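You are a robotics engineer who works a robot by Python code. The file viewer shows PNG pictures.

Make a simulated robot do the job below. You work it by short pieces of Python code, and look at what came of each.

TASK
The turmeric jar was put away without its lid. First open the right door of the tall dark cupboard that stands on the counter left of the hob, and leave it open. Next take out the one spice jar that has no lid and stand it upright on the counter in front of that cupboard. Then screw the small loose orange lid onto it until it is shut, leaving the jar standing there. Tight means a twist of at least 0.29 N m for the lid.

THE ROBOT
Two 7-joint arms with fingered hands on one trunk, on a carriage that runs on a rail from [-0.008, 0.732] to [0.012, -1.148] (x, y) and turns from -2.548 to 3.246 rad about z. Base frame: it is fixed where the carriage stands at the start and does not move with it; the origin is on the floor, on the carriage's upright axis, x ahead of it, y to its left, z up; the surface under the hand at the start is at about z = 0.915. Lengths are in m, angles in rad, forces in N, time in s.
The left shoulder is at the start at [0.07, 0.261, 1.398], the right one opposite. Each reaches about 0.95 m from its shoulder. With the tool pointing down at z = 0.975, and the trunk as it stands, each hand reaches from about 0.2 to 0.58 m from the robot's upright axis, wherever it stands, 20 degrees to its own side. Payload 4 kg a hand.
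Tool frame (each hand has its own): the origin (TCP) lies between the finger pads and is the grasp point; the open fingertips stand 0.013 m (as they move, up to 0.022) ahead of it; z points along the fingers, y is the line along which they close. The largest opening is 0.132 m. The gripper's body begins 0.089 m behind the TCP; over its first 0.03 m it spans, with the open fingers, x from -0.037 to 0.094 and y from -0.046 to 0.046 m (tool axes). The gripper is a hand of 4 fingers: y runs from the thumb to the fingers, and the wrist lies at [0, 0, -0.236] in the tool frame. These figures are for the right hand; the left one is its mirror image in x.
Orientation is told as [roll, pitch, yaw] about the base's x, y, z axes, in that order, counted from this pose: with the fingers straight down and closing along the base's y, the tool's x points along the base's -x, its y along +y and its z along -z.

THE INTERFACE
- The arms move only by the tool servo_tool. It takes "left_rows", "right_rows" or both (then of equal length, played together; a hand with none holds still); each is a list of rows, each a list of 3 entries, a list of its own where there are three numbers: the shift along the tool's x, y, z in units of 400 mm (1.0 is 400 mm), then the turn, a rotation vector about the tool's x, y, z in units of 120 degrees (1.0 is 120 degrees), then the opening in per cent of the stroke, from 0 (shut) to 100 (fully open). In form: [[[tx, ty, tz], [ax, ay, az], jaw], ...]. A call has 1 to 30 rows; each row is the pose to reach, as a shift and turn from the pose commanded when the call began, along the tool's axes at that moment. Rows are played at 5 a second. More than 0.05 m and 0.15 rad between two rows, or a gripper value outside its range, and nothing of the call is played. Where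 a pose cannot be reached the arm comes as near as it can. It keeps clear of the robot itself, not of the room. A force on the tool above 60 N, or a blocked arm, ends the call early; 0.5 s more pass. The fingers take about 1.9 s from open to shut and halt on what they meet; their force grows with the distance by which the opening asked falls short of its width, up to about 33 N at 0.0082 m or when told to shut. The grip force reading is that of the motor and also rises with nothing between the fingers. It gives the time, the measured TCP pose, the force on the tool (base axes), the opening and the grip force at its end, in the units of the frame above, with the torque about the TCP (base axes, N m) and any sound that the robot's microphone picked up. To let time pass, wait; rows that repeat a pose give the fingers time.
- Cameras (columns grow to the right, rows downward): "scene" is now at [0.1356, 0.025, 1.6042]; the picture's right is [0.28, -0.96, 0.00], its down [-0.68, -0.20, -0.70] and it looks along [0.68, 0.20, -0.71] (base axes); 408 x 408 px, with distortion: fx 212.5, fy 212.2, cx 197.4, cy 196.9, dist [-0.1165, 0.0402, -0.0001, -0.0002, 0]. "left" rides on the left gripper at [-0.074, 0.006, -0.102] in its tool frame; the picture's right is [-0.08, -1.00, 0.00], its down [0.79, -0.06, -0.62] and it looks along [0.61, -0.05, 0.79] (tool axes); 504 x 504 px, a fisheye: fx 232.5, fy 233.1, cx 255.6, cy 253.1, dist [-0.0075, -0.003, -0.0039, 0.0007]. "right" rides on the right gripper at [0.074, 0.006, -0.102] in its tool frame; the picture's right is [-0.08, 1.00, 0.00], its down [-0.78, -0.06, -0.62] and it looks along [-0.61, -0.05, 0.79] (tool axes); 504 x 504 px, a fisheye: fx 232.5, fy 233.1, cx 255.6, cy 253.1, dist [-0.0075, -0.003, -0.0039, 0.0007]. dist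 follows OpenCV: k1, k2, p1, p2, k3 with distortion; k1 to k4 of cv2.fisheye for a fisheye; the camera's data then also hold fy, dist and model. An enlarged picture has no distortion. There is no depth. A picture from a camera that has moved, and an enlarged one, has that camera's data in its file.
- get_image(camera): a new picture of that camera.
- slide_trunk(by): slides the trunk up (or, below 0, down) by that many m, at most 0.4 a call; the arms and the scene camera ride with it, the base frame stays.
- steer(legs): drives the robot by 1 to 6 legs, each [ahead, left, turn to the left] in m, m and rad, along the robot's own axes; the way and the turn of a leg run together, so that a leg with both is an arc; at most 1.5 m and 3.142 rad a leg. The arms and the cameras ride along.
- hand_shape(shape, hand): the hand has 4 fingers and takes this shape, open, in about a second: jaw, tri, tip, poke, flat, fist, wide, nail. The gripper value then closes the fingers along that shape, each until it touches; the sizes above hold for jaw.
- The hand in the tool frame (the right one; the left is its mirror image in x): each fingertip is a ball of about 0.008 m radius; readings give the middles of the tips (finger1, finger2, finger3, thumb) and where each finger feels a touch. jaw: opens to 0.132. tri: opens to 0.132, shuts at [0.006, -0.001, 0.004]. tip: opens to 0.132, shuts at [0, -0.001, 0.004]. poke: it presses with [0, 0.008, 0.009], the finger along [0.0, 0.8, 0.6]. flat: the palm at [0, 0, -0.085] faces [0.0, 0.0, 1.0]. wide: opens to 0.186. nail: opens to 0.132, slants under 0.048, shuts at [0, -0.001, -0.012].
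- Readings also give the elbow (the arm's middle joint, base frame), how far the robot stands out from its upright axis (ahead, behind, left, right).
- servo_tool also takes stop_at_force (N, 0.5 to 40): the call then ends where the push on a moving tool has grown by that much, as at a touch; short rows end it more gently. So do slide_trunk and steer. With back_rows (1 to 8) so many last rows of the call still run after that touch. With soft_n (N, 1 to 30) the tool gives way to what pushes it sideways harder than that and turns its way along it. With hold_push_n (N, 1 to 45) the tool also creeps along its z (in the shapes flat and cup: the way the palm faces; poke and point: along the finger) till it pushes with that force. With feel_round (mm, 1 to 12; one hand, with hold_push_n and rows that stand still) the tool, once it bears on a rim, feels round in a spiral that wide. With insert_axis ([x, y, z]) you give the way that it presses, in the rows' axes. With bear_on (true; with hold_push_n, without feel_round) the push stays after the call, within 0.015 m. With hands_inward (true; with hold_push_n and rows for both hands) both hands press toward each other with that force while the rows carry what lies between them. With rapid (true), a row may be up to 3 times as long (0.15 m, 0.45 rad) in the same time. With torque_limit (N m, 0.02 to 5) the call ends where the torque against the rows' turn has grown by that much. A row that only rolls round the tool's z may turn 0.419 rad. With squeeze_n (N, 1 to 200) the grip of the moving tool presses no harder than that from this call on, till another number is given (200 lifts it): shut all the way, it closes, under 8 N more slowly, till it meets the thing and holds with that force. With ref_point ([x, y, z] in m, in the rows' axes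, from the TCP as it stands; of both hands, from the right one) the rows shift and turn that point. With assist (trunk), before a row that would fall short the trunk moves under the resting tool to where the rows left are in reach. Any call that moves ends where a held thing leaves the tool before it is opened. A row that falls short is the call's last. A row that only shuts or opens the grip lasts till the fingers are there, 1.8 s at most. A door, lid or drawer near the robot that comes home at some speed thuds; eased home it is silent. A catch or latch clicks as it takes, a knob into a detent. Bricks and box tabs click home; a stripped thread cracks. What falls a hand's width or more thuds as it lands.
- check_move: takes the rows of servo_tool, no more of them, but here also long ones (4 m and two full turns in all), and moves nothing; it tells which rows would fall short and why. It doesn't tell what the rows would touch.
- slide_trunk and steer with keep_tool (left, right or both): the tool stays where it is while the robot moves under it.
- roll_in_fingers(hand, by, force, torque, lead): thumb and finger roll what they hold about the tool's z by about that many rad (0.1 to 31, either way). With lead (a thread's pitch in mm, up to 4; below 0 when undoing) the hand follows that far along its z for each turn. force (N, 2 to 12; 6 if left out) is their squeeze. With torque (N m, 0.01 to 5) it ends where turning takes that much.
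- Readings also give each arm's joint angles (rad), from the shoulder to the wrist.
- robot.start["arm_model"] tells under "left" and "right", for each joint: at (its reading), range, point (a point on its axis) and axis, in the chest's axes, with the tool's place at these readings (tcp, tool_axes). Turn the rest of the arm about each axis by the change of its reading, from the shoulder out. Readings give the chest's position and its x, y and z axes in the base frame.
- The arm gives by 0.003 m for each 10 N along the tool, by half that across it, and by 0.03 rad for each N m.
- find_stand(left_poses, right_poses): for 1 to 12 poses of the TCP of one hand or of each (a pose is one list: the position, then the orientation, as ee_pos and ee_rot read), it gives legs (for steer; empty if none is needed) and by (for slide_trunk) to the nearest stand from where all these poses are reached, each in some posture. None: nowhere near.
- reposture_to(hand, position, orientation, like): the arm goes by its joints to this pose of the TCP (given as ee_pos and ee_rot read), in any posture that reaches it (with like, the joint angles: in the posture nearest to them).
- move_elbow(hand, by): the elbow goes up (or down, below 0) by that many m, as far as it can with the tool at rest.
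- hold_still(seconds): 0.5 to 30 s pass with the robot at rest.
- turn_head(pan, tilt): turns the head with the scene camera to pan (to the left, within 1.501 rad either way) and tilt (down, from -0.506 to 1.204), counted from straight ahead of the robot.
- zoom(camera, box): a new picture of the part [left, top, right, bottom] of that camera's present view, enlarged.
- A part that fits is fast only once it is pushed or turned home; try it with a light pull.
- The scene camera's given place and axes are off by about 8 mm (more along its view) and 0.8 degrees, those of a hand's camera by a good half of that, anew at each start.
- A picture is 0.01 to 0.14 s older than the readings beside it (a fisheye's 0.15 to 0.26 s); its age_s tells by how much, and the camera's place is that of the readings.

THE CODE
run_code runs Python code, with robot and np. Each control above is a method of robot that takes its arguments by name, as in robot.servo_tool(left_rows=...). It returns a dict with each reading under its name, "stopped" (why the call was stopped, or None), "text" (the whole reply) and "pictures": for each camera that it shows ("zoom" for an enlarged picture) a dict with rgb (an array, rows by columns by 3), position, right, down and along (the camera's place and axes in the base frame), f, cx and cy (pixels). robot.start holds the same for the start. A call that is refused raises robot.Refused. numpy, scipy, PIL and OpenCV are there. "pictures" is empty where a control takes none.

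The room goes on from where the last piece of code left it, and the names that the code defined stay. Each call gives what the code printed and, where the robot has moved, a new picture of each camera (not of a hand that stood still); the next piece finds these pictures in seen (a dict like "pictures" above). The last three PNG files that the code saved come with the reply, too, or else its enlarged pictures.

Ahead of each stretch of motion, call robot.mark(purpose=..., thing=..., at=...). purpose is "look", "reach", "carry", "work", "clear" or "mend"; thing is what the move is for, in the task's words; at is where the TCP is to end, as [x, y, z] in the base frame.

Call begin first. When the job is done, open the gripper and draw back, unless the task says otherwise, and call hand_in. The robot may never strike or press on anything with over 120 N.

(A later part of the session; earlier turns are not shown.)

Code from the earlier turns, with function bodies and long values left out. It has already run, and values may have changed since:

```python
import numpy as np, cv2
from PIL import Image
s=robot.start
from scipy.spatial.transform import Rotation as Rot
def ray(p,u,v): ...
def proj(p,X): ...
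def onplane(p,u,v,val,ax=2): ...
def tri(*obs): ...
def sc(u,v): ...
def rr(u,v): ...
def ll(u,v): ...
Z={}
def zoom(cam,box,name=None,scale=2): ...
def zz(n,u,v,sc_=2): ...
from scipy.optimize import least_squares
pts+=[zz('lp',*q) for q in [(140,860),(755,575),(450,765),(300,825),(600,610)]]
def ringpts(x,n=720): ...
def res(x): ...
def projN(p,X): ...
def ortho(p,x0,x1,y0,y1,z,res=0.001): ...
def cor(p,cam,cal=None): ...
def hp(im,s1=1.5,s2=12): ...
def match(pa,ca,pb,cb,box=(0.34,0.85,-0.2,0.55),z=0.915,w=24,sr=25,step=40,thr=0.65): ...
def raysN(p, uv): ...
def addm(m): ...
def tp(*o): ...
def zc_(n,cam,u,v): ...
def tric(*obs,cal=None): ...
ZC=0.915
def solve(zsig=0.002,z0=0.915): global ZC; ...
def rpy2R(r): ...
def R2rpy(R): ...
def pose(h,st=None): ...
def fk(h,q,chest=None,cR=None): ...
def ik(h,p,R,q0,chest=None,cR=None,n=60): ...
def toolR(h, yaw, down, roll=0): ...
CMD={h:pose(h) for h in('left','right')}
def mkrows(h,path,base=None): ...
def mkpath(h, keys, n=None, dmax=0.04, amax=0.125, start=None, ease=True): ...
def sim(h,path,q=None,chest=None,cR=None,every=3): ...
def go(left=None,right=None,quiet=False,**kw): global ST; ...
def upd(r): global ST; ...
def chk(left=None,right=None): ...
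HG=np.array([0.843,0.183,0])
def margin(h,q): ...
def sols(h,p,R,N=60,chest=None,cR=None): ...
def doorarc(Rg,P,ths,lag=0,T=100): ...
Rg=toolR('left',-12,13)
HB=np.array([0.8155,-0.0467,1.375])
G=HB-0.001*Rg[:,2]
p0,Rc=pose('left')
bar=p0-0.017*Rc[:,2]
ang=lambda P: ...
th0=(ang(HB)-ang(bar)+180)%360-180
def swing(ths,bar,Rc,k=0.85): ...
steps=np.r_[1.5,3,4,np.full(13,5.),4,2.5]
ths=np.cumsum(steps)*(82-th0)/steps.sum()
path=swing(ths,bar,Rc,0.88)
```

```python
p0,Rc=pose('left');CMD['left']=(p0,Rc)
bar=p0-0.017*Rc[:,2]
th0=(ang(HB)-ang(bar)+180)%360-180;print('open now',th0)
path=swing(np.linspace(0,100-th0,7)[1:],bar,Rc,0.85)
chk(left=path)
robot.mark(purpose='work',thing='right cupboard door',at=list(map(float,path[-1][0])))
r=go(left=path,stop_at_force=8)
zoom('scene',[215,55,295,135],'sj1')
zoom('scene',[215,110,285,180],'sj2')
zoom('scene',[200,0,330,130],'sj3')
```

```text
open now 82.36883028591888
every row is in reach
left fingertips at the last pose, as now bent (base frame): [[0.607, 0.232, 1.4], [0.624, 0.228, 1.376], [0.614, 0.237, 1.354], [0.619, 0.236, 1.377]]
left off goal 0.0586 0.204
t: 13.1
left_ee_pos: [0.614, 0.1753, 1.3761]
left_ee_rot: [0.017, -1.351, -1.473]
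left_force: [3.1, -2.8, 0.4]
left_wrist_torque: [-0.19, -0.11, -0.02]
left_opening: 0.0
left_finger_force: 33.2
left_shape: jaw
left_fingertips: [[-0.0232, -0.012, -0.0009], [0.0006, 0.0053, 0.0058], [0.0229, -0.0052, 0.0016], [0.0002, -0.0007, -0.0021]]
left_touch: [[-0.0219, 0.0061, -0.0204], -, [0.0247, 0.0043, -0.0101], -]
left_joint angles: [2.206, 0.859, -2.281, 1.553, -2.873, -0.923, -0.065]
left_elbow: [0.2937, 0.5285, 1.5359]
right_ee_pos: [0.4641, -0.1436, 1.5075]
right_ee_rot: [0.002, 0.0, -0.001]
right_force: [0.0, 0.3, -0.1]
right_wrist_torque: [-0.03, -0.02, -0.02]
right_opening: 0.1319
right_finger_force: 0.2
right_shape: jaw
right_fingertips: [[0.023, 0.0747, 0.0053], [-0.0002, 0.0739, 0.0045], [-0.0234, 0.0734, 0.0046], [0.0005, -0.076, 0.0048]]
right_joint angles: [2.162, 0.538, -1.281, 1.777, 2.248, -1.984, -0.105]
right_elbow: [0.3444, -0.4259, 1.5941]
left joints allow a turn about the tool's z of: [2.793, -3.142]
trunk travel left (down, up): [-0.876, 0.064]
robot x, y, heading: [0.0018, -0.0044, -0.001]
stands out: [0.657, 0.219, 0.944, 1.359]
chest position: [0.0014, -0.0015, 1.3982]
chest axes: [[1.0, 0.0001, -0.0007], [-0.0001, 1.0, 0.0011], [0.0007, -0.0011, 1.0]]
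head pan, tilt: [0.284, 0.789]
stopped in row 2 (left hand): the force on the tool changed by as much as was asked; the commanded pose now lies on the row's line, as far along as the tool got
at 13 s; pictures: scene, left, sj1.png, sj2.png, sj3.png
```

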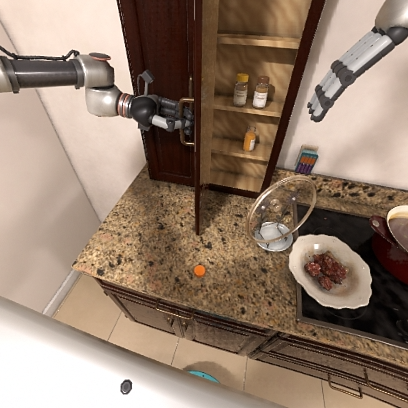

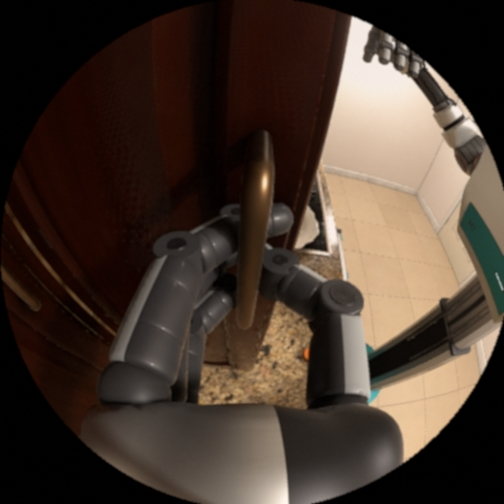

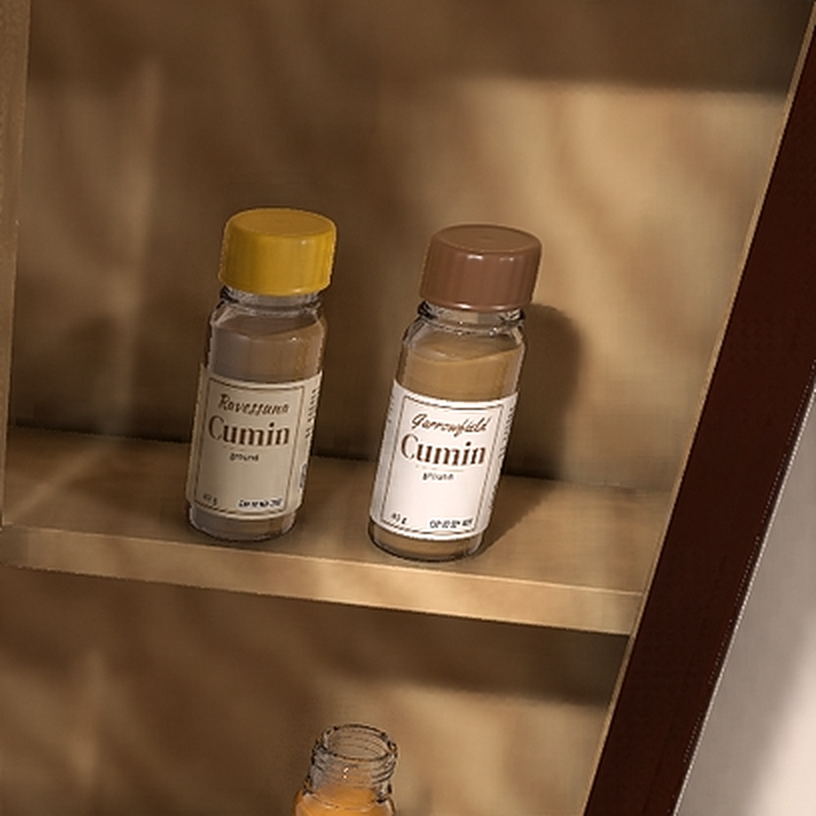

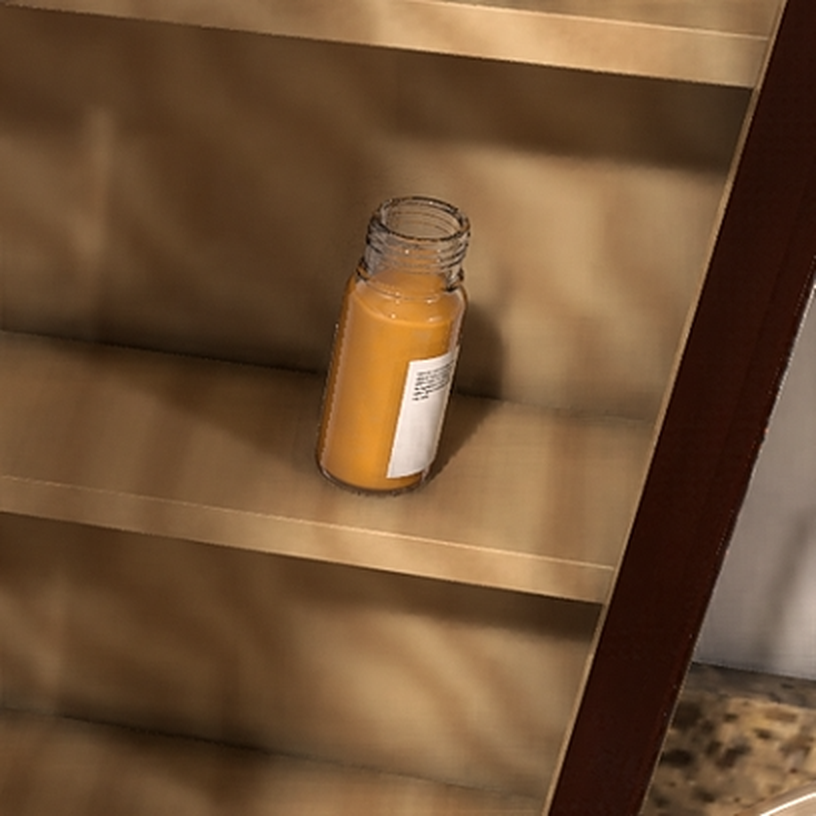

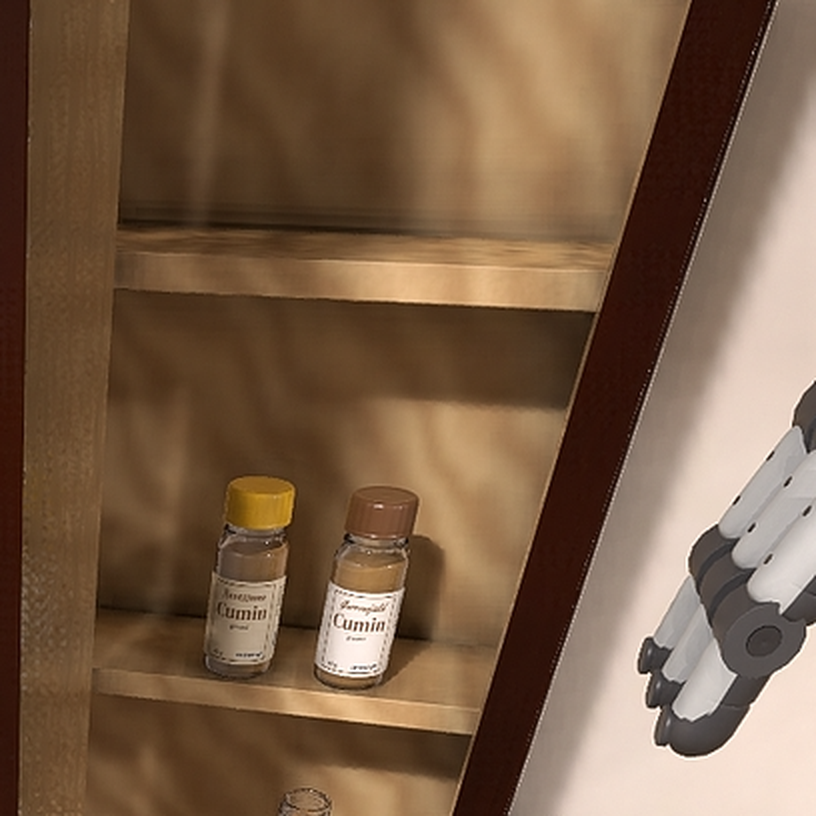

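```python
zoom('scene',[165,160,255,250],'sd')
zoom('right',[270,190,400,320],'rj')
r_=robot.get_image(camera='right')['pictures']['right']
Image.fromarray(r_['rgb']).resize((1008,1008),Image.LANCZOS).save('r.png')
```

```text
at 13 s; pictures: sd.png, rj.png, r.png
```

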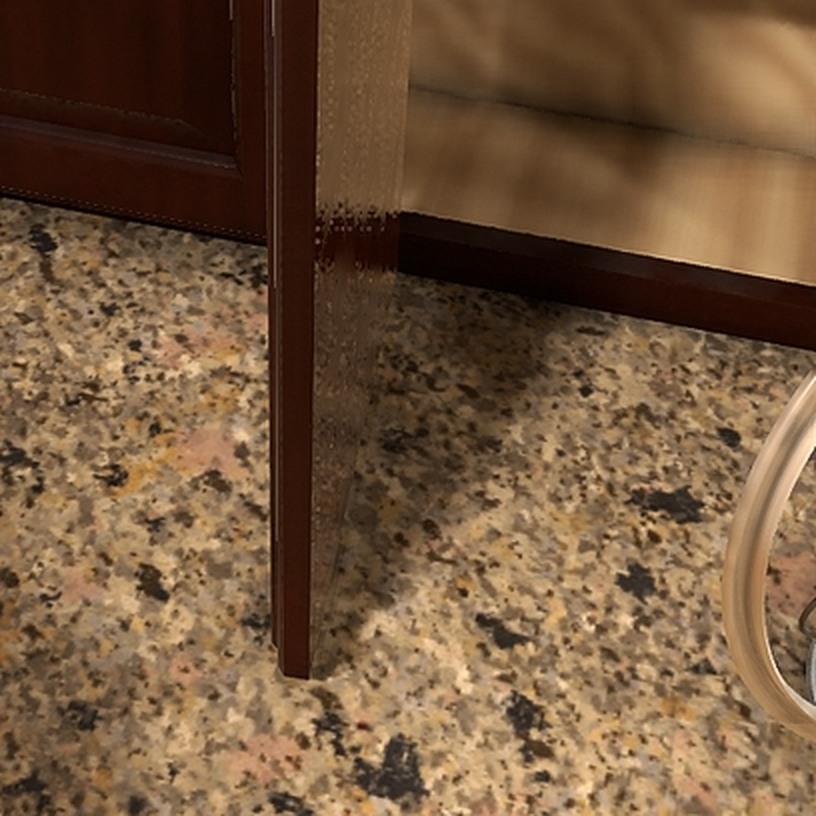

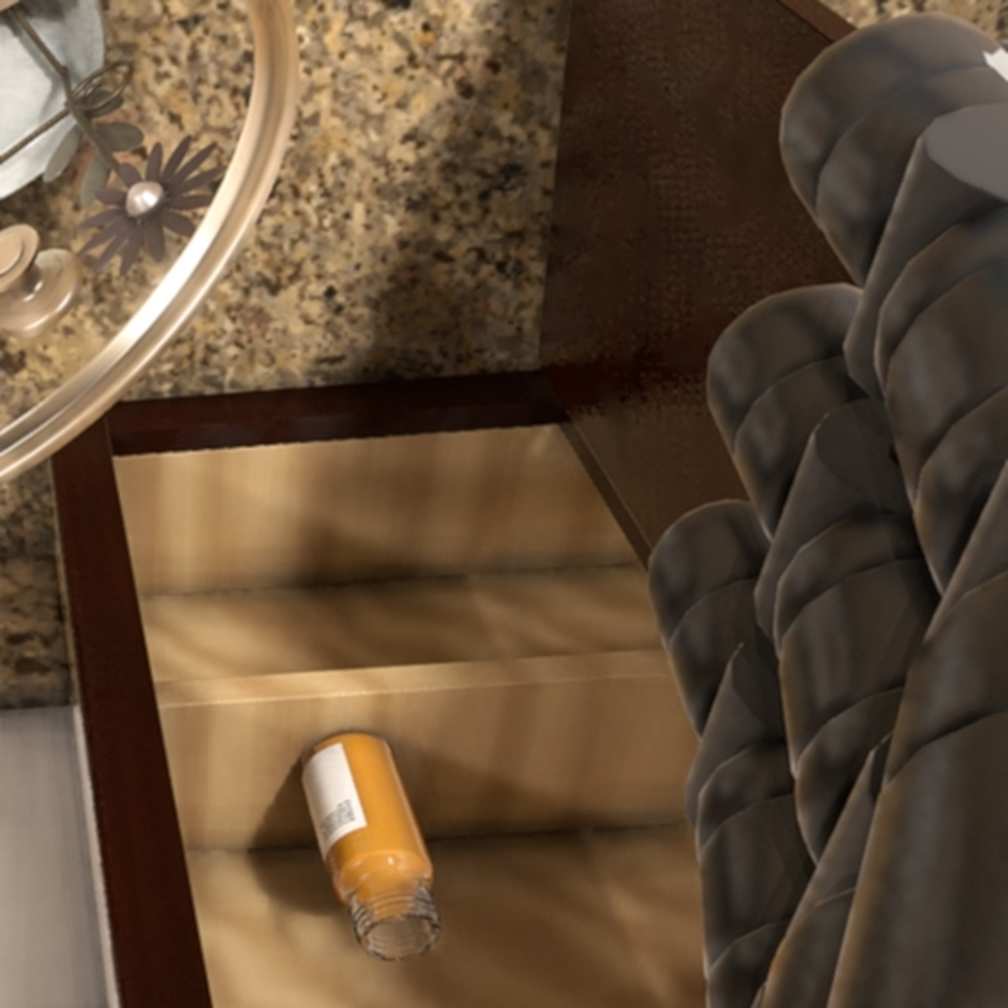

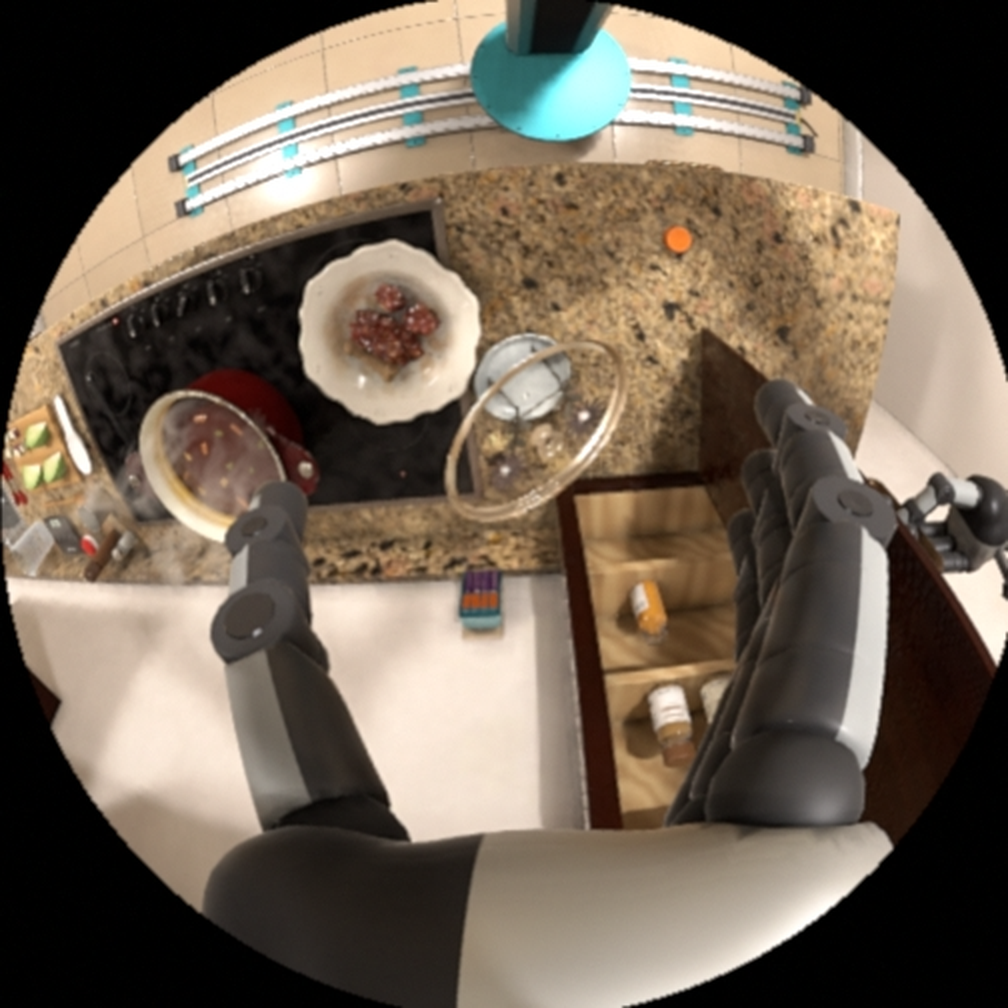

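```python
def op(n,cam,u,v,val,ax=2):
    p,u,v=zz(n,u,v);return onplane(cor(p,cam),u,v,val,ax)
print('mouth',tric(zc_('sj2','scene',420,218),zc_('rj','right',398,937)))
print('base front',tric(zc_('sj2','scene',368,494),zc_('rj','right',345,734)))
print('label tl',tric(zc_('sj2','scene',410,362),zc_('rj','right',365,825)))
print('label bl',tric(zc_('sj2','scene',387,478),zc_('rj','right',341,743)))
print('door corner',tric(zc_('sd','scene',309,679),(r_,'right',702/2,328/2)))
print('door inner bottom edge',op('sd','scene',309,679,0.925),op('rj','right',570,0,0.925),op('rj','right',540,368,0.925))
print('frame corner inner',op('rj','right',114,457,0.865,0),op('rj','right',560,424,0.865,0))
print('frame inner edge scene',op('sj2','scene',757,50,0.865,0),op('sj2','scene',552,815,0.865,0))
for x in [0.87,0.88,0.89]:
    print(x,'shelf front top',op('sj2','scene',610,568,x,0),op('sj2','scene',0,476,x,0),op('rj','right',165,707,x,0),op('rj','right',660,675,x,0))
    print('  upper shelf under',op('sj2','scene',750,88,x,0),op('sj2','scene',765,36,x,0))
# pot lid ring with calibrated cameras
cams=['scene']*14+['right']*14+['left']*5
def res(x):
    Q=ringpts(x);r=[]
    for (p,u,v),c in zip(pts,cams):
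        o,d=ray(cor(p,c),u,v);r.append(np.min(np.linalg.norm(np.cross(Q-o,d),axis=1)))
    return r
f=least_squares(res,[0.66,-0.14,1.09,0.3,0.6,0.14],diff_step=1e-3)
print(f.x,np.array(f.fun));RINGX=f.x
RING=ringpts(f.x,37);print(RING[:14])
zoom('scene',[175,245,225,295],'slid')
```

```text
mouth (array([0.9232, 0.0264, 1.2357]), [0.0004, 0.0004])
base front (array([0.9081, 0.0258, 1.1353]), [0.0015, 0.0015])
label tl (array([0.9012, 0.0202, 1.1941]), [0.001, 0.001])
label bl (array([0.8995, 0.0201, 1.1484]), [0.0014, 0.0014])
door corner (array([0.5807, 0.141 , 0.9398]), [0.0019, 0.0019])
door inner bottom edge [0.5891 0.1421 0.925 ] [0.6509 0.1533 0.925 ] [0.8568 0.1768 0.925 ]
frame corner inner [ 0.865  -0.0614  0.9707] [0.865  0.1748 0.9664]
frame inner edge scene [ 0.865  -0.0603  1.3281] [ 0.865  -0.0666  1.0352]
0.87 shelf front top [ 0.87   -0.0621  1.1434] [0.87   0.1565 1.1412] [ 0.87   -0.059   1.1497] [0.87   0.1562 1.147 ]
  upper shelf under [ 0.87   -0.062   1.3148] [ 0.87   -0.0619  1.3304]
0.88 shelf front top [ 0.88   -0.0632  1.137 ] [0.88   0.1584 1.1347] [ 0.88   -0.0574  1.1403] [0.88   0.1623 1.1375]
  upper shelf under [ 0.88   -0.063   1.3107] [ 0.88   -0.063   1.3265]
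0.89 shelf front top [ 0.89   -0.0642  1.1306] [0.89   0.1602 1.1283] [ 0.89   -0.0558  1.1308] [0.89   0.1684 1.128 ]
  upper shelf under [ 0.89   -0.0641  1.3065] [ 0.89   -0.064   1.3225]
[ 0.663  -0.1365  1.0726  0.1738  0.6053  0.1468] [0.0007 0.0004 0.0021 0.0017 0.001  0.0021 0.002  0.0005 0.0015 0.0032
 0.0032 0.0006 0.0002 0.0002 0.0017 0.0025 0.0011 0.0022 0.0037 0.0012
 0.0002 0.0009 0.0005 0.0014 0.0006 0.0004 0.0005 0.0013 0.0007 0.0008
 0.0042 0.0019 0.0056]
[[ 0.5795 -0.0158  1.0726]
 [ 0.5844 -0.0151  1.0977]
 [ 0.5917 -0.0181  1.1221]
 [ 0.6011 -0.0247  1.1449]
 [ 0.6125 -0.0347  1.1656]
 [ 0.6253 -0.0478  1.1834]
 [ 0.6393 -0.0636  1.1978]
 [ 0.6541 -0.0816  1.2085]
 [ 0.6691 -0.1013  1.215 ]
 [ 0.6839 -0.122   1.2172]
 [ 0.6981 -0.1432  1.215 ]
 [ 0.7112 -0.1642  1.2085]
 [ 0.7228 -0.1843  1.1978]
 [ 0.7327 -0.203   1.1834]]
at 13 s; pictures: slid.png
```

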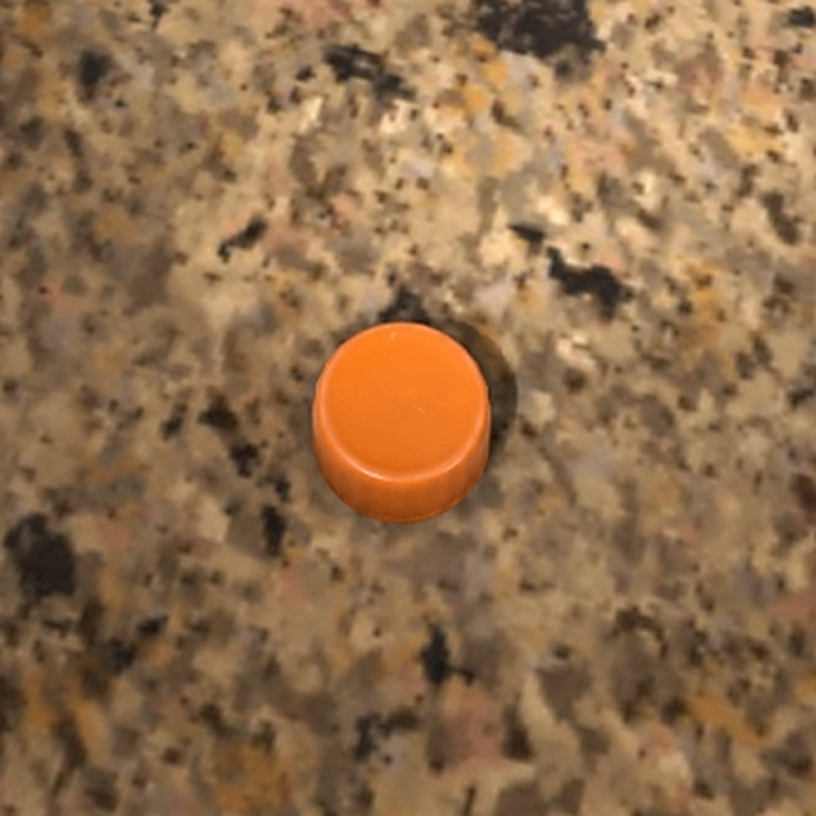

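```python
zoom('scene',[85,50,205,170],'shand')
zoom('right',[430,215,504,300],'rhand')
zoom('right',[320,100,360,140],'rlid')
p=cor(Z['slid'],'scene')
for h in [0.018,0.02,0.022]:
    pp=np.array([op('slid','scene',u,v,ZC+h) for u,v in[(316,402),(489,402),(402,322),(402,481)]])
    print(h,pp.mean(0),np.linalg.norm(pp[0]-pp[1]),np.linalg.norm(pp[2]-pp[3]),op('slid','scene',402,522,ZC),pp[3])
# jar size
print(np.linalg.norm(op('sj2','scene',320,450,1.14)-op('sj2','scene',432,465,1.14)), np.linalg.norm(op('sj2','scene',369,214,1.2357)-op('sj2','scene',471,225,1.2357)))
print('shoulder',op('sj2','scene',405,320,0.903,0))
```

```text
0.018 [0.4455 0.0995 0.9336] 0.037607802980707546 0.03620665433650034 [0.4274 0.0943 0.9156] [0.4283 0.0947 0.9336]
0.02 [0.4446 0.0993 0.9356] 0.03749835345332985 0.036101282554822665 [0.4274 0.0943 0.9156] [0.4274 0.0945 0.9356]
0.022 [0.4436 0.099  0.9376] 0.03738890392595211 0.0359959107731451 [0.4274 0.0943 0.9156] [0.4265 0.0943 0.9376]
0.041412526710189086 0.034604808677641534
shoulder [0.903  0.0241 1.2076]
at 13 s; pictures: shand.png, rhand.png, rlid.png
```

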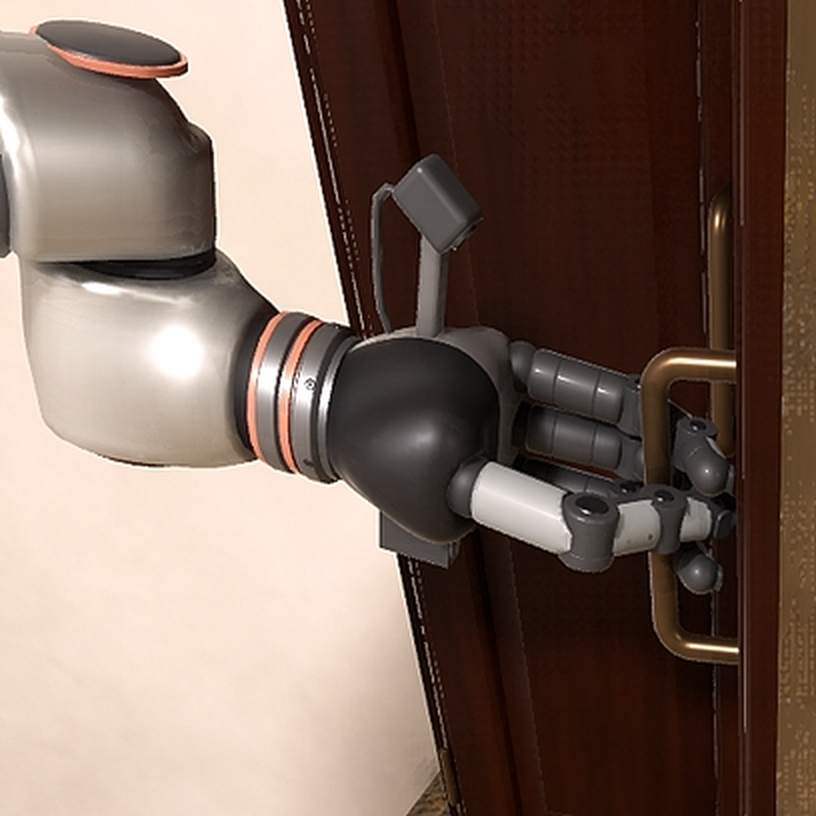

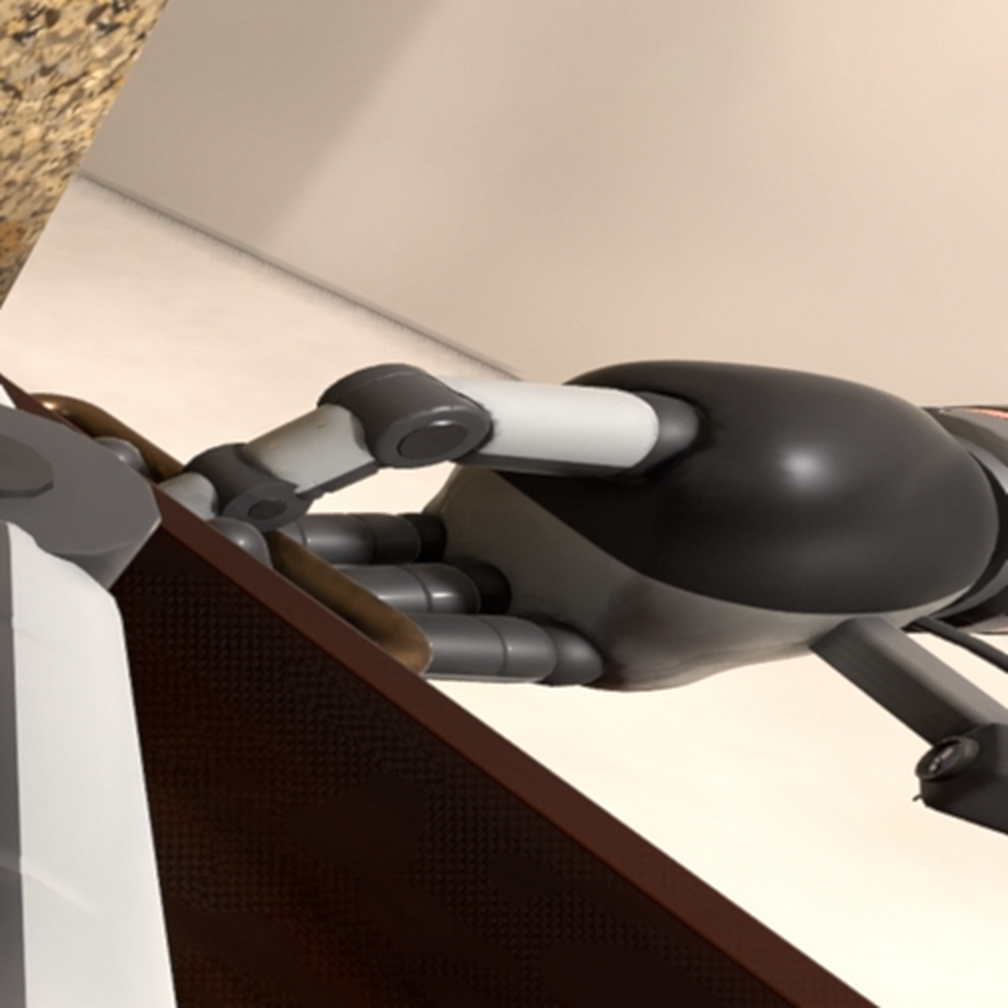

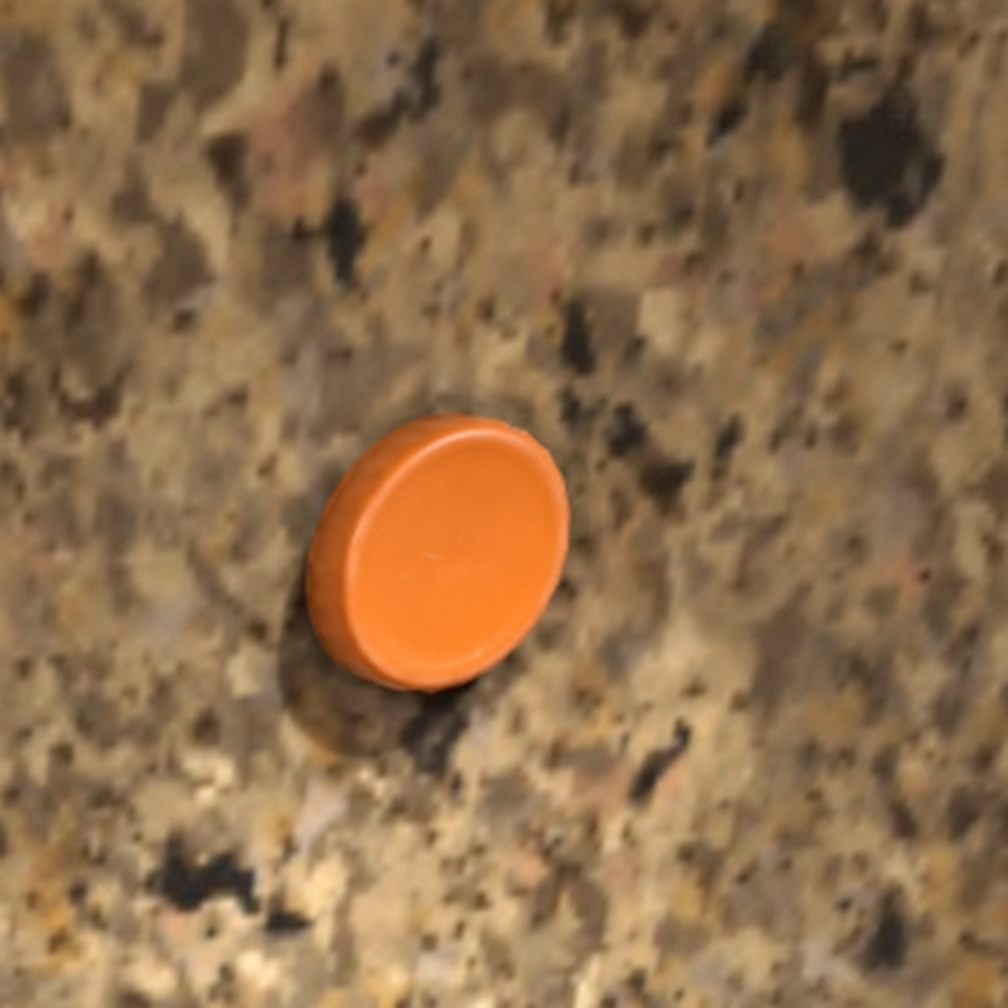

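```python
def spheres(h,q,chest=None,cR=None,half=0.03):
    t,R,P,A=fk(h,q,chest,cR);S=[]
    def seg(a,b,r,n,name):
        for u in np.linspace(0,1,n): S.append((a+(b-a)*u,r,name))
    w=P[5];W5=P[4]+A[4]*((w-P[4])@A[4]);o=(W5-w)/np.linalg.norm(W5-w)
    seg(P[2],P[3],0.055,6,'upper');S.append((P[3],0.075,'elbow'));seg(P[4],W5,0.045,8,'fore')
    seg(w-0.005*o,w+0.075*o,0.05,4,'wrist')
    seg(w,t-0.125*R[:,2],0.046,4,'palm')
    sx=1 if h=='right' else -1
    S.append((t+R@[sx*0.08,0.004,-0.112],0.019,'cam'))
    for y,z,r in[(0.036,-0.09,0.012),(half*.55+0.042,-0.045,0.013),(half*.8+0.024,-0.015,0.01),(half+0.008,0.005,0.008)]:
        for x in(-0.023,0,0.023): S.append((t+R@[x,y,z],r,'fing'))
        S.append((t+R@[0,-y,z],r,'thumb'))
    return S
def dbox(X,lo,hi): return np.linalg.norm(np.maximum(0,np.maximum(np.array(lo)-X,X-np.array(hi))),axis=1)
def dseg2(X,a,b):
    a=np.array(a);b=np.array(b);u=np.clip((X[:,:2]-a)@(b-a)/((b-a)@(b-a)),0,1);return np.linalg.norm(X[:,:2]-a-u[:,None]*(b-a),axis=1)
def room(X):
    c=RINGX[:3];n=Rot.from_euler('yz',RINGX[3:5]).as_matrix()[:,0];v=X-c;hn=v@n;rr=np.linalg.norm(v-hn[:,None]*n,axis=1)
    return dict(counter=dbox(X,[0.325,-2,0],[1.1,0.57,0.9155]),
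      potlid=np.hypot(hn,np.maximum(0,rr-RINGX[5]))-0.006,
      door=dseg2(X,[0.585,0.151],[0.85,0.185])-0.011,
      frameR=dbox(X,[0.865,-0.095,0.9],[1.1,-0.061,2.3]),
      cupL=dbox(X,[0.81,0.17,0.9],[1.1,0.48,2.3]),
      shelf=dbox(X,[0.888,-0.07,1.112],[1.1,0.18,1.131]),
      shelf2=dbox(X,[0.888,-0.07,1.305],[1.1,0.18,1.33]),
      bowl=dbox(X,[0.40,-0.47,0.9],[0.69,-0.19,0.99]),
      pot=dbox(X,[0.6,-0.8,0.9],[0.9,-0.43,1.15]))
def clear(h,q,chest=None,cR=None,half=0.03,skip=()):
    S=spheres(h,q,chest,cR,half);X=np.array([a[0] for a in S]);r=np.array([a[1] for a in S]);out={}
    for k,d in room(X).items():
        if k in skip: continue
        i=np.argmin(d-r);out[k]=(round(float(d[i]-r[i]),3),S[i][2])
    return out
def worst(h,Q,chest=None,cR=None,half=0.03,lim=0.08):
    W={}
    for i,q in enumerate(Q):
        for k,v in clear(h,q,chest,cR,half).items():
            if v[0]<lim and (k not in W or v[0]<W[k][0]): W[k]=(*v,i)
    return W
def armarm(ql,qr,chest=None,cR=None,hl=0.02,hr=0.02):
    A=spheres('left',ql,chest,cR,hl);B=spheres('right',qr,chest,cR,hr)
    D=np.linalg.norm(np.array([a[0] for a in A])[:,None]-np.array([b[0] for b in B])[None],axis=2)-np.array([a[1] for a in A])[:,None]-np.array([b[1] for b in B])[None]
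    i,j=np.unravel_index(D.argmin(),D.shape);return round(float(D[i,j]),3),A[i][2],B[j][2]
def track(h,path,q,chest=None,cR=None):
    Q=[];E=0
    for p,R,j in path:
        q,e=ik(h,p,R,q,chest,cR);Q.append(q);E=max(E,e)
    return np.array(Q),E
JAR=np.array([0.9225,0.0262,1.131]);SPOT=np.array([0.455,0.09,0.9155]);PIT=9;GH=0.046
for Y,dz in[(0.18,0),(0.18,-0.1)]:
    ch=np.array([0,Y,1.397+dz]);I=np.eye(3)
    Rj=toolR('right',3,PIT);Gj=JAR+[0,0,GH]
    print('Y',Y,dz)
    for q in sols('right',Gj,Rj,50,ch,I):
        up=np.array([0,0,0.012])
        path=mkpath('right',[(Gj+up-0.15*Rj[:,2],Rj,0),([0.58,0.045,1.2],toolR('right',15,PIT),0),([0.48,0.07,1.12],toolR('right',38,PIT),0),(SPOT+[0,0,GH],toolR('right',55,PIT),0)],start=(Gj+up,Rj,0))
        Q,E=track('right',path,q,ch,I)
        print(q.round(2),Q[-1].round(2),'m %.2f e %.3f step %.2f'%(min(margin('right',x) for x in Q),E,abs(np.diff(Q,axis=0)).max()),{k:v for k,v in worst('right',[q,*Q],ch,I,lim=0.05).items() if k in('potlid','door','counter','bowl')})
```

```text
Y 0.18 0
[ 1.33  0.32 -1.88  0.91 -0.34 -0.61 -2.58] [ 1.06  0.78 -2.23  1.67 -1.71 -0.8  -1.94] m 0.20 e 0.000 step 0.19 {'potlid': (-0.047, 'fore', 0), 'door': (0.045, 'thumb', 8), 'counter': (0.006, 'wrist', 18), 'bowl': (0.001, 'wrist', 18)}
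[ 1.44  0.29 -2.14  0.92 -0.27 -0.63 -2.39] [ 1.22  0.65 -2.52  1.67 -1.54 -0.99 -1.95] m 0.05 e 0.000 step 0.19 {'potlid': (-0.047, 'fore', 0), 'door': (0.045, 'thumb', 8), 'counter': (0.005, 'wrist', 18), 'bowl': (0.001, 'wrist', 18)}
[ 0.83 -0.05 -0.41  0.85 -0.62 -0.37  2.47] [-0.08  0.7  -0.86  1.86 -0.09  0.16  2.03] m 0.14 e 0.000 step 0.20 {'potlid': (-0.002, 'fore', 0), 'door': (0.028, 'wrist', 3), 'counter': (0.015, 'fing', 18)}
[ 0.82 -0.23 -0.05  0.86 -0.56 -0.32  2.01] [-0.03  0.75 -0.91  1.99  0.55  0.06  1.43] m 0.08 e 0.000 step 0.20 {'potlid': (0.004, 'fing', 7), 'door': (0.012, 'wrist', 3), 'counter': (0.015, 'fing', 18)}
[ 1.57  0.22 -2.46  0.94 -0.18 -0.65 -2.14] [ 1.25  0.63 -2.57  1.67 -1.51 -1.03 -1.95] m 0.00 e 0.000 step 0.19 {'potlid': (-0.051, 'wrist', 2), 'door': (0.045, 'thumb', 8), 'counter': (0.006, 'wrist', 18), 'bowl': (0.001, 'wrist', 18)}
[ 1.11  0.28 -1.38  0.88 -0.47 -0.54 -2.95] [ 0.85  0.87 -1.89  1.68 -1.91 -0.6  -1.87] m 0.00 e 0.000 step 0.23 {'potlid': (-0.043, 'fore', 1), 'door': (0.045, 'thumb', 8), 'counter': (0.011, 'wrist', 18), 'bowl': (-0.0, 'wrist', 18)}
[ 1.72 -0.36  2.51  1.01  0.1  -0.58 -0.96] [ 1.34 -0.39  2.57  1.77 -0.53 -2.01 -1.36] m 0.00 e 0.080 step 0.15 {'potlid': (-0.022, 'palm', 5), 'bowl': (0.007, 'wrist', 18), 'counter': (0.013, 'fing', 18)}
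[ 0.88 -0.39  0.29  0.89 -0.42 -0.3   1.51] [-0.17  0.63 -0.57  2.07  1.4  -0.27  0.56] m 0.00 e 0.000 step 0.22 {'potlid': (0.004, 'fing', 7), 'door': (0.009, 'wrist', 3), 'counter': (0.015, 'fing', 18)}
[ 0.83 -0.3   0.5   0.92 -2.85  0.31 -2.43] [-0.41  0.23 -0.05  1.72 -1.65  0.79 -3.  ] m 0.00 e 0.118 step 0.22 {'potlid': (-0.044, 'wrist', 2), 'door': (0.045, 'thumb', 8), 'counter': (-0.013, 'fing', 18)}
[ 0.96  0.18 -0.96  0.86 -0.56 -0.47  3.  ] [-0.21  0.5  -0.52  1.7  -0.96  0.43  2.77] m 0.00 e 0.000 step 0.23 {'potlid': (-0.04, 'fore', 0), 'door': (0.045, 'thumb', 8), 'counter': (-0.014, 'wrist', 18)}
Y 0.18 -0.1
[ 0.95  0.07 -0.62  1.06 -0.29 -0.63  2.38] [-0.04  0.8  -0.76  2.01 -0.87  0.11  2.95] m 0.00 e 0.000 step 0.52 {'potlid': (-0.024, 'fore', 0), 'door': (0.028, 'wrist', 3), 'bowl': (0.021, 'elbow', 4), 'counter': (-0.025, 'wrist', 18)}
[ 0.9  -0.14 -0.26  1.05 -0.35 -0.59  2.01] [-0.04  0.8  -0.76  2.01 -0.87  0.11  2.95] m 0.00 e 0.000 step 0.99 {'potlid': (0.004, 'fing', 7), 'door': (0.013, 'wrist', 3), 'counter': (-0.025, 'wrist', 18)}
[ 1.51  0.38 -1.91  1.11 -0.08 -0.67 -2.77] [ 1.17  0.96 -2.14  1.96 -1.6  -0.61 -2.08] m 0.03 e 0.000 step 0.20 {'potlid': (-0.042, 'fore', 0), 'door': (0.045, 'thumb', 8), 'counter': (-0.003, 'wrist', 18), 'bowl': (0.004, 'wrist', 18)}
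[ 1.91  0.09 -2.47  1.05 -2.8   0.59  0.64] [-0.25  0.39 -0.21  1.96 -1.57  0.67 -2.87] m 0.00 e 0.008 step 1.99 {'potlid': (0.006, 'fing', 7), 'door': (0.036, 'wrist', 3), 'counter': (-0.038, 'wrist', 18), 'bowl': (0.043, 'wrist', 16)}
[ 1.93 -0.4   2.53  1.1  -0.09 -0.5  -0.78] [ 1.61 -0.4   2.57  1.99 -0.71 -2.01 -1.33] m 0.00 e 0.084 step 0.15 {'potlid': (-0.025, 'palm', 5), 'counter': (0.009, 'fing', 18), 'bowl': (-0.002, 'wrist', 18)}
[ 1.76  0.27 -2.03  1.06 -2.86  0.64  0.22] [-0.25  0.39 -0.21  1.96 -1.57  0.67 -2.87] m 0.00 e 0.008 step 1.99 {'potlid': (0.006, 'fing', 7), 'door': (0.044, 'thumb', 8), 'counter': (-0.038, 'wrist', 18), 'bowl': (0.043, 'wrist', 16)}
[ 0.95 -0.4   0.23  1.04 -0.39 -0.54  1.51] [-0.04  0.8  -0.76  2.01 -0.87  0.11  2.95] m 0.00 e 0.000 step 1.41 {'potlid': (0.004, 'fing', 7), 'door': (0.009, 'wrist', 3), 'counter': (-0.025, 'wrist', 18)}
[ 1.2   0.33 -1.3   1.09 -0.17 -0.67  3.  ] [-0.04  0.8  -0.76  2.01 -0.87  0.11  2.95] m 0.00 e 0.000 step 0.21 {'potlid': (-0.045, 'fore', 0), 'door': (0.045, 'thumb', 8), 'counter': (-0.025, 'wrist', 18)}
[ 1.37  0.38 -1.64  1.1  -0.12 -0.67 -3.  ] [ 0.98  1.01 -1.89  1.96 -1.69 -0.48 -2.06] m 0.00 e 0.000 step 0.23 {'potlid': (-0.047, 'fore', 1), 'door': (0.045, 'thumb', 8), 'counter': (-0.002, 'wrist', 18), 'bowl': (0.004, 'wrist', 18)}
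[ 1.81  0.23 -2.57  1.12 -0.01 -0.63 -2.18] [ 1.45  0.78 -2.55  1.96 -1.46 -0.88 -2.06] m 0.00 e 0.000 step 0.18 {'potlid': (-0.051, 'wrist', 2), 'door': (0.045, 'thumb', 8), 'counter': (-0.002, 'wrist', 18), 'bowl': (0.001, 'fore', 18)}
at 13 s; pictures: none, as the robot has not moved
```

```python
Rg=toolR('left',-12,13);pre=HB-0.085*Rg[:,2]
st0=(*pose('left',s),100)
path=mkpath('left',[([0.66,0.11,1.44],toolR('left',-9,46),70),(pre,Rg,35)],start=st0)
Q,E=track('left',path,np.array(s['left_joint angles']));print(Q[-1].round(2),'real [2.115, 0.197, -1.957, 1.63, -2.501, 1.011, 0.173]')
Q,E=track('left',[(HB,Rg,0)],np.array([2.115, 0.197, -1.957, 1.63, -2.501, 1.011, 0.173]));print(Q[-1].round(2),'real [1.995, 0.087, -1.977, 1.281, -2.498, 0.819, 0.063]')
Q,E=track('left',doorarc(Rg,HB,np.arange(4,83,4),12),np.array([1.995, 0.087, -1.977, 1.281, -2.498, 0.819, 0.063]));print(Q[-1].round(2),'real [2.218, 0.871, -2.269, 1.623, -2.878, -0.81, -0.044]')
def selfmotion(h,p,R,q,ch,cR,step=0.2,n=14):
    out=[q]
    for sg in(1,-1):
        x=q.copy();last=None
        for i in range(n):
            t,Rt,P,A=fk(h,x,ch,cR);J=np.vstack([np.cross(A,t-P).T,A.T]);v=np.linalg.svd(J)[2][-1]
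            v=v*sg*np.sign(v[2]) if last is None else v*np.sign(v@last)
            last=v;x2,e=ik(h,p,R,x+step*v,ch,cR)
            if e>1e-3 or margin(h,x2)<0.01: break
            x=x2;out.append(x) if sg==1 else out.insert(0,x)
    return out
I=np.eye(3)
def show(h,p,R,ch,cR=I,N=40,keys=('potlid','door','counter','bowl')):
    for q in sorted(sols(h,p,R,N,ch,cR),key=lambda q:(q[5]>0,q[2])):
        c=clear(h,q,ch,cR,0.021);P=fk(h,q,ch,cR)[2]
        print('  ',q.round(2),'m %.2f'%margin(h,q),'elb',P[3].round(2),{k:c[k] for k in keys if c[k][0]<0.1})
ch=np.array([0,0.22,1.397])
print('grasp');show('right',JAR+[0,0,GH],toolR('right',2,12),ch)
for yw in(30,80):
    print('hold',yw);show('right',SPOT+[0,0,GH],toolR('right',yw,12),ch)
```

```text
[ 2.1   0.21 -1.93  1.63 -2.51  1.02  0.15] real [2.115, 0.197, -1.957, 1.63, -2.501, 1.011, 0.173]
[ 2.    0.09 -1.98  1.28 -2.49  0.82  0.06] real [1.995, 0.087, -1.977, 1.281, -2.498, 0.819, 0.063]
[ 2.23  0.86 -2.3   1.58 -2.86 -0.89 -0.06] real [2.218, 0.871, -2.269, 1.623, -2.878, -0.81, -0.044]
grasp
   [ 1.35  0.39 -1.88  0.97 -0.25 -0.58 -2.65] m 0.35 elb [ 0.42 -0.16  1.31] {'potlid': (-0.039, 'fore'), 'door': (0.082, 'wrist')}
   [ 1.15  0.37 -1.45  0.95 -0.31 -0.55 -3.  ] m 0.00 elb [ 0.4  -0.15  1.25] {'potlid': (-0.034, 'fore'), 'door': (0.084, 'wrist')}
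   [ 1.02  0.3  -1.13  0.95 -0.35 -0.53  3.  ] m 0.00 elb [ 0.39 -0.12  1.22] {'potlid': (-0.031, 'fore'), 'door': (0.072, 'wrist')}
   [ 0.84  0.04 -0.49  0.94 -0.38 -0.47  2.36] m 0.45 elb [ 0.37 -0.04  1.17] {'potlid': (0.009, 'fore'), 'door': (0.031, 'wrist')}
   [ 0.82 -0.13 -0.14  0.94 -0.37 -0.44  1.96] m 0.27 elb [0.36 0.01 1.17] {'potlid': (0.042, 'fore'), 'door': (0.015, 'wrist')}
   [ 0.85 -0.28  0.15  0.95 -0.33 -0.42  1.59] m 0.12 elb [0.36 0.06 1.18] {'potlid': (0.041, 'wrist'), 'door': (0.01, 'wrist')}
   [ 0.91 -0.4   0.42  0.96 -0.29 -0.42  1.28] m 0.01 elb [0.36 0.09 1.21] {'potlid': (0.04, 'wrist'), 'door': (0.007, 'fore')}
   [ 1.75 -0.3   2.53  1.01 -0.04 -0.55 -0.88] m 0.03 elb [0.43 0.05 1.44] {'potlid': (0.034, 'wrist'), 'door': (0.07, 'fore')}
   [ 0.92 -0.4   0.85  0.96 -2.86  0.42 -2.75] m 0.00 elb [0.36 0.08 1.2 ] {'potlid': (-0.003, 'fore'), 'door': (0.061, 'fore')}
hold 30
   [ 0.87  0.81 -2.18  1.84 -1.21 -1.1  -2.41] m 0.38 elb [ 0.27 -0.29  1.21] {'counter': (0.014, 'fing'), 'bowl': (0.097, 'fore')}
   [-0.43  0.33 -0.47  1.92 -0.58 -0.04  2.24] m 0.59 elb [-0.05 -0.15  1.06] {'counter': (0.014, 'fing')}
   [-0.46  0.27 -0.43  2.07  0.14 -0.18  1.46] m 0.45 elb [-0.06 -0.13  1.06] {'counter': (0.014, 'fing')}
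   [-0.47 -0.38  0.13  2.2   0.95 -0.89  0.29] m 0.03 elb [-0.06  0.09  1.07] {'counter': (0.014, 'fing')}
   [ 1.06  0.75 -2.24  2.19  2.22  1.26  0.42] m 0.32 elb [ 0.31 -0.28  1.24] {'counter': (0.014, 'fing')}
   [ 0.87  0.85 -1.98  2.2   2.19  1.09  0.31] m 0.32 elb [ 0.27 -0.3   1.21] {'counter': (0.014, 'fing')}
   [ 0.45  0.92 -1.47  2.2   2.2   0.82  0.11] m 0.32 elb [ 0.18 -0.32  1.17] {'counter': (0.014, 'fing')}
   [-0.16  0.74 -0.64  2.15  2.53  0.35 -0.47] m 0.33 elb [ 0.05 -0.28  1.11] {'counter': (0.014, 'fing')}
   [-0.25  0.66 -0.48  2.09  2.86  0.22 -0.84] m 0.01 elb [ 0.02 -0.26  1.1 ] {'counter': (0.014, 'fing')}
   [-0.3   0.58 -0.38  1.98 -2.85  0.09 -1.47] m 0.01 elb [ 0.   -0.24  1.08] {'counter': (0.014, 'fing'), 'bowl': (0.099, 'wrist')}
   [-0.43  0.31 -0.38  1.85 -1.11  0.08  2.77] m 0.23 elb [-0.05 -0.15  1.06] {'counter': (0.014, 'fing')}
   [-0.44 -0.39  0.31  1.83 -1.83  0.9   2.95] m 0.01 elb [-0.05  0.09  1.07] {'counter': (0.014, 'fing')}
   [ 2.96  2.41  2.53  2.14  2.58  0.33 -0.52] m 0.00 elb [ 0.04 -0.28  1.11] {'counter': (0.014, 'fing')}
hold 80
   [ 1.18  0.85 -2.08  1.56 -2.69 -0.7  -1.04] m 0.18 elb [ 0.31 -0.3   1.28] {'potlid': (0.089, 'fing'), 'door': (0.096, 'fing'), 'counter': (0.014, 'fing'), 'bowl': (0.006, 'wrist')}
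   [ 0.27  0.88 -0.79  1.82  2.27 -0.69 -0.04] m 0.59 elb [ 0.16 -0.31  1.16] {'potlid': (0.089, 'fing'), 'door': (0.096, 'fing'), 'counter': (0.014, 'fing'), 'bowl': (0.004, 'wrist')}
   [ 0.03  0.68 -0.42  1.85  1.93 -0.92  0.16] m 0.66 elb [ 0.11 -0.26  1.1 ] {'potlid': (0.089, 'fing'), 'door': (0.096, 'fing'), 'counter': (0.014, 'fing'), 'bowl': (0.004, 'wrist')}
   [ 0.06 -0.24  0.47  1.85  1.18 -1.95  0.14] m 0.06 elb [0.12 0.04 1.03] {'potlid': (0.089, 'fing'), 'door': (0.096, 'fing'), 'counter': (0.014, 'fing'), 'bowl': (0.004, 'wrist')}
   [ 1.33 -0.3   2.4   1.48 -0.95 -2.   -1.34] m 0.01 elb [0.42 0.05 1.29] {'potlid': (0.082, 'fore'), 'door': (0.096, 'fing'), 'counter': (0.014, 'fing'), 'bowl': (0.006, 'wrist')}
   [ 1.34  0.78 -2.57  1.84  1.05  0.78  1.42] m 0.00 elb [ 0.33 -0.29  1.31] {'potlid': (0.089, 'fing'), 'door': (0.096, 'fing'), 'counter': (0.014, 'fing'), 'bowl': (0.005, 'wrist')}
   [ 0.4   0.91 -1.27  1.6  -0.28  0.65  2.41] m 0.60 elb [ 0.18 -0.32  1.17] {'potlid': (0.089, 'fing'), 'door': (0.096, 'fing'), 'counter': (-0.009, 'wrist'), 'bowl': (0.002, 'wrist')}
   [ 0.07  0.67 -0.61  1.48 -0.93  0.93  2.83] m 0.17 elb [ 0.12 -0.26  1.1 ] {'potlid': (0.089, 'fing'), 'door': (0.096, 'fing'), 'counter': (-0.025, 'wrist'), 'bowl': (-0.007, 'wrist')}
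at 13 s; pictures: none, as the robot has not moved
```

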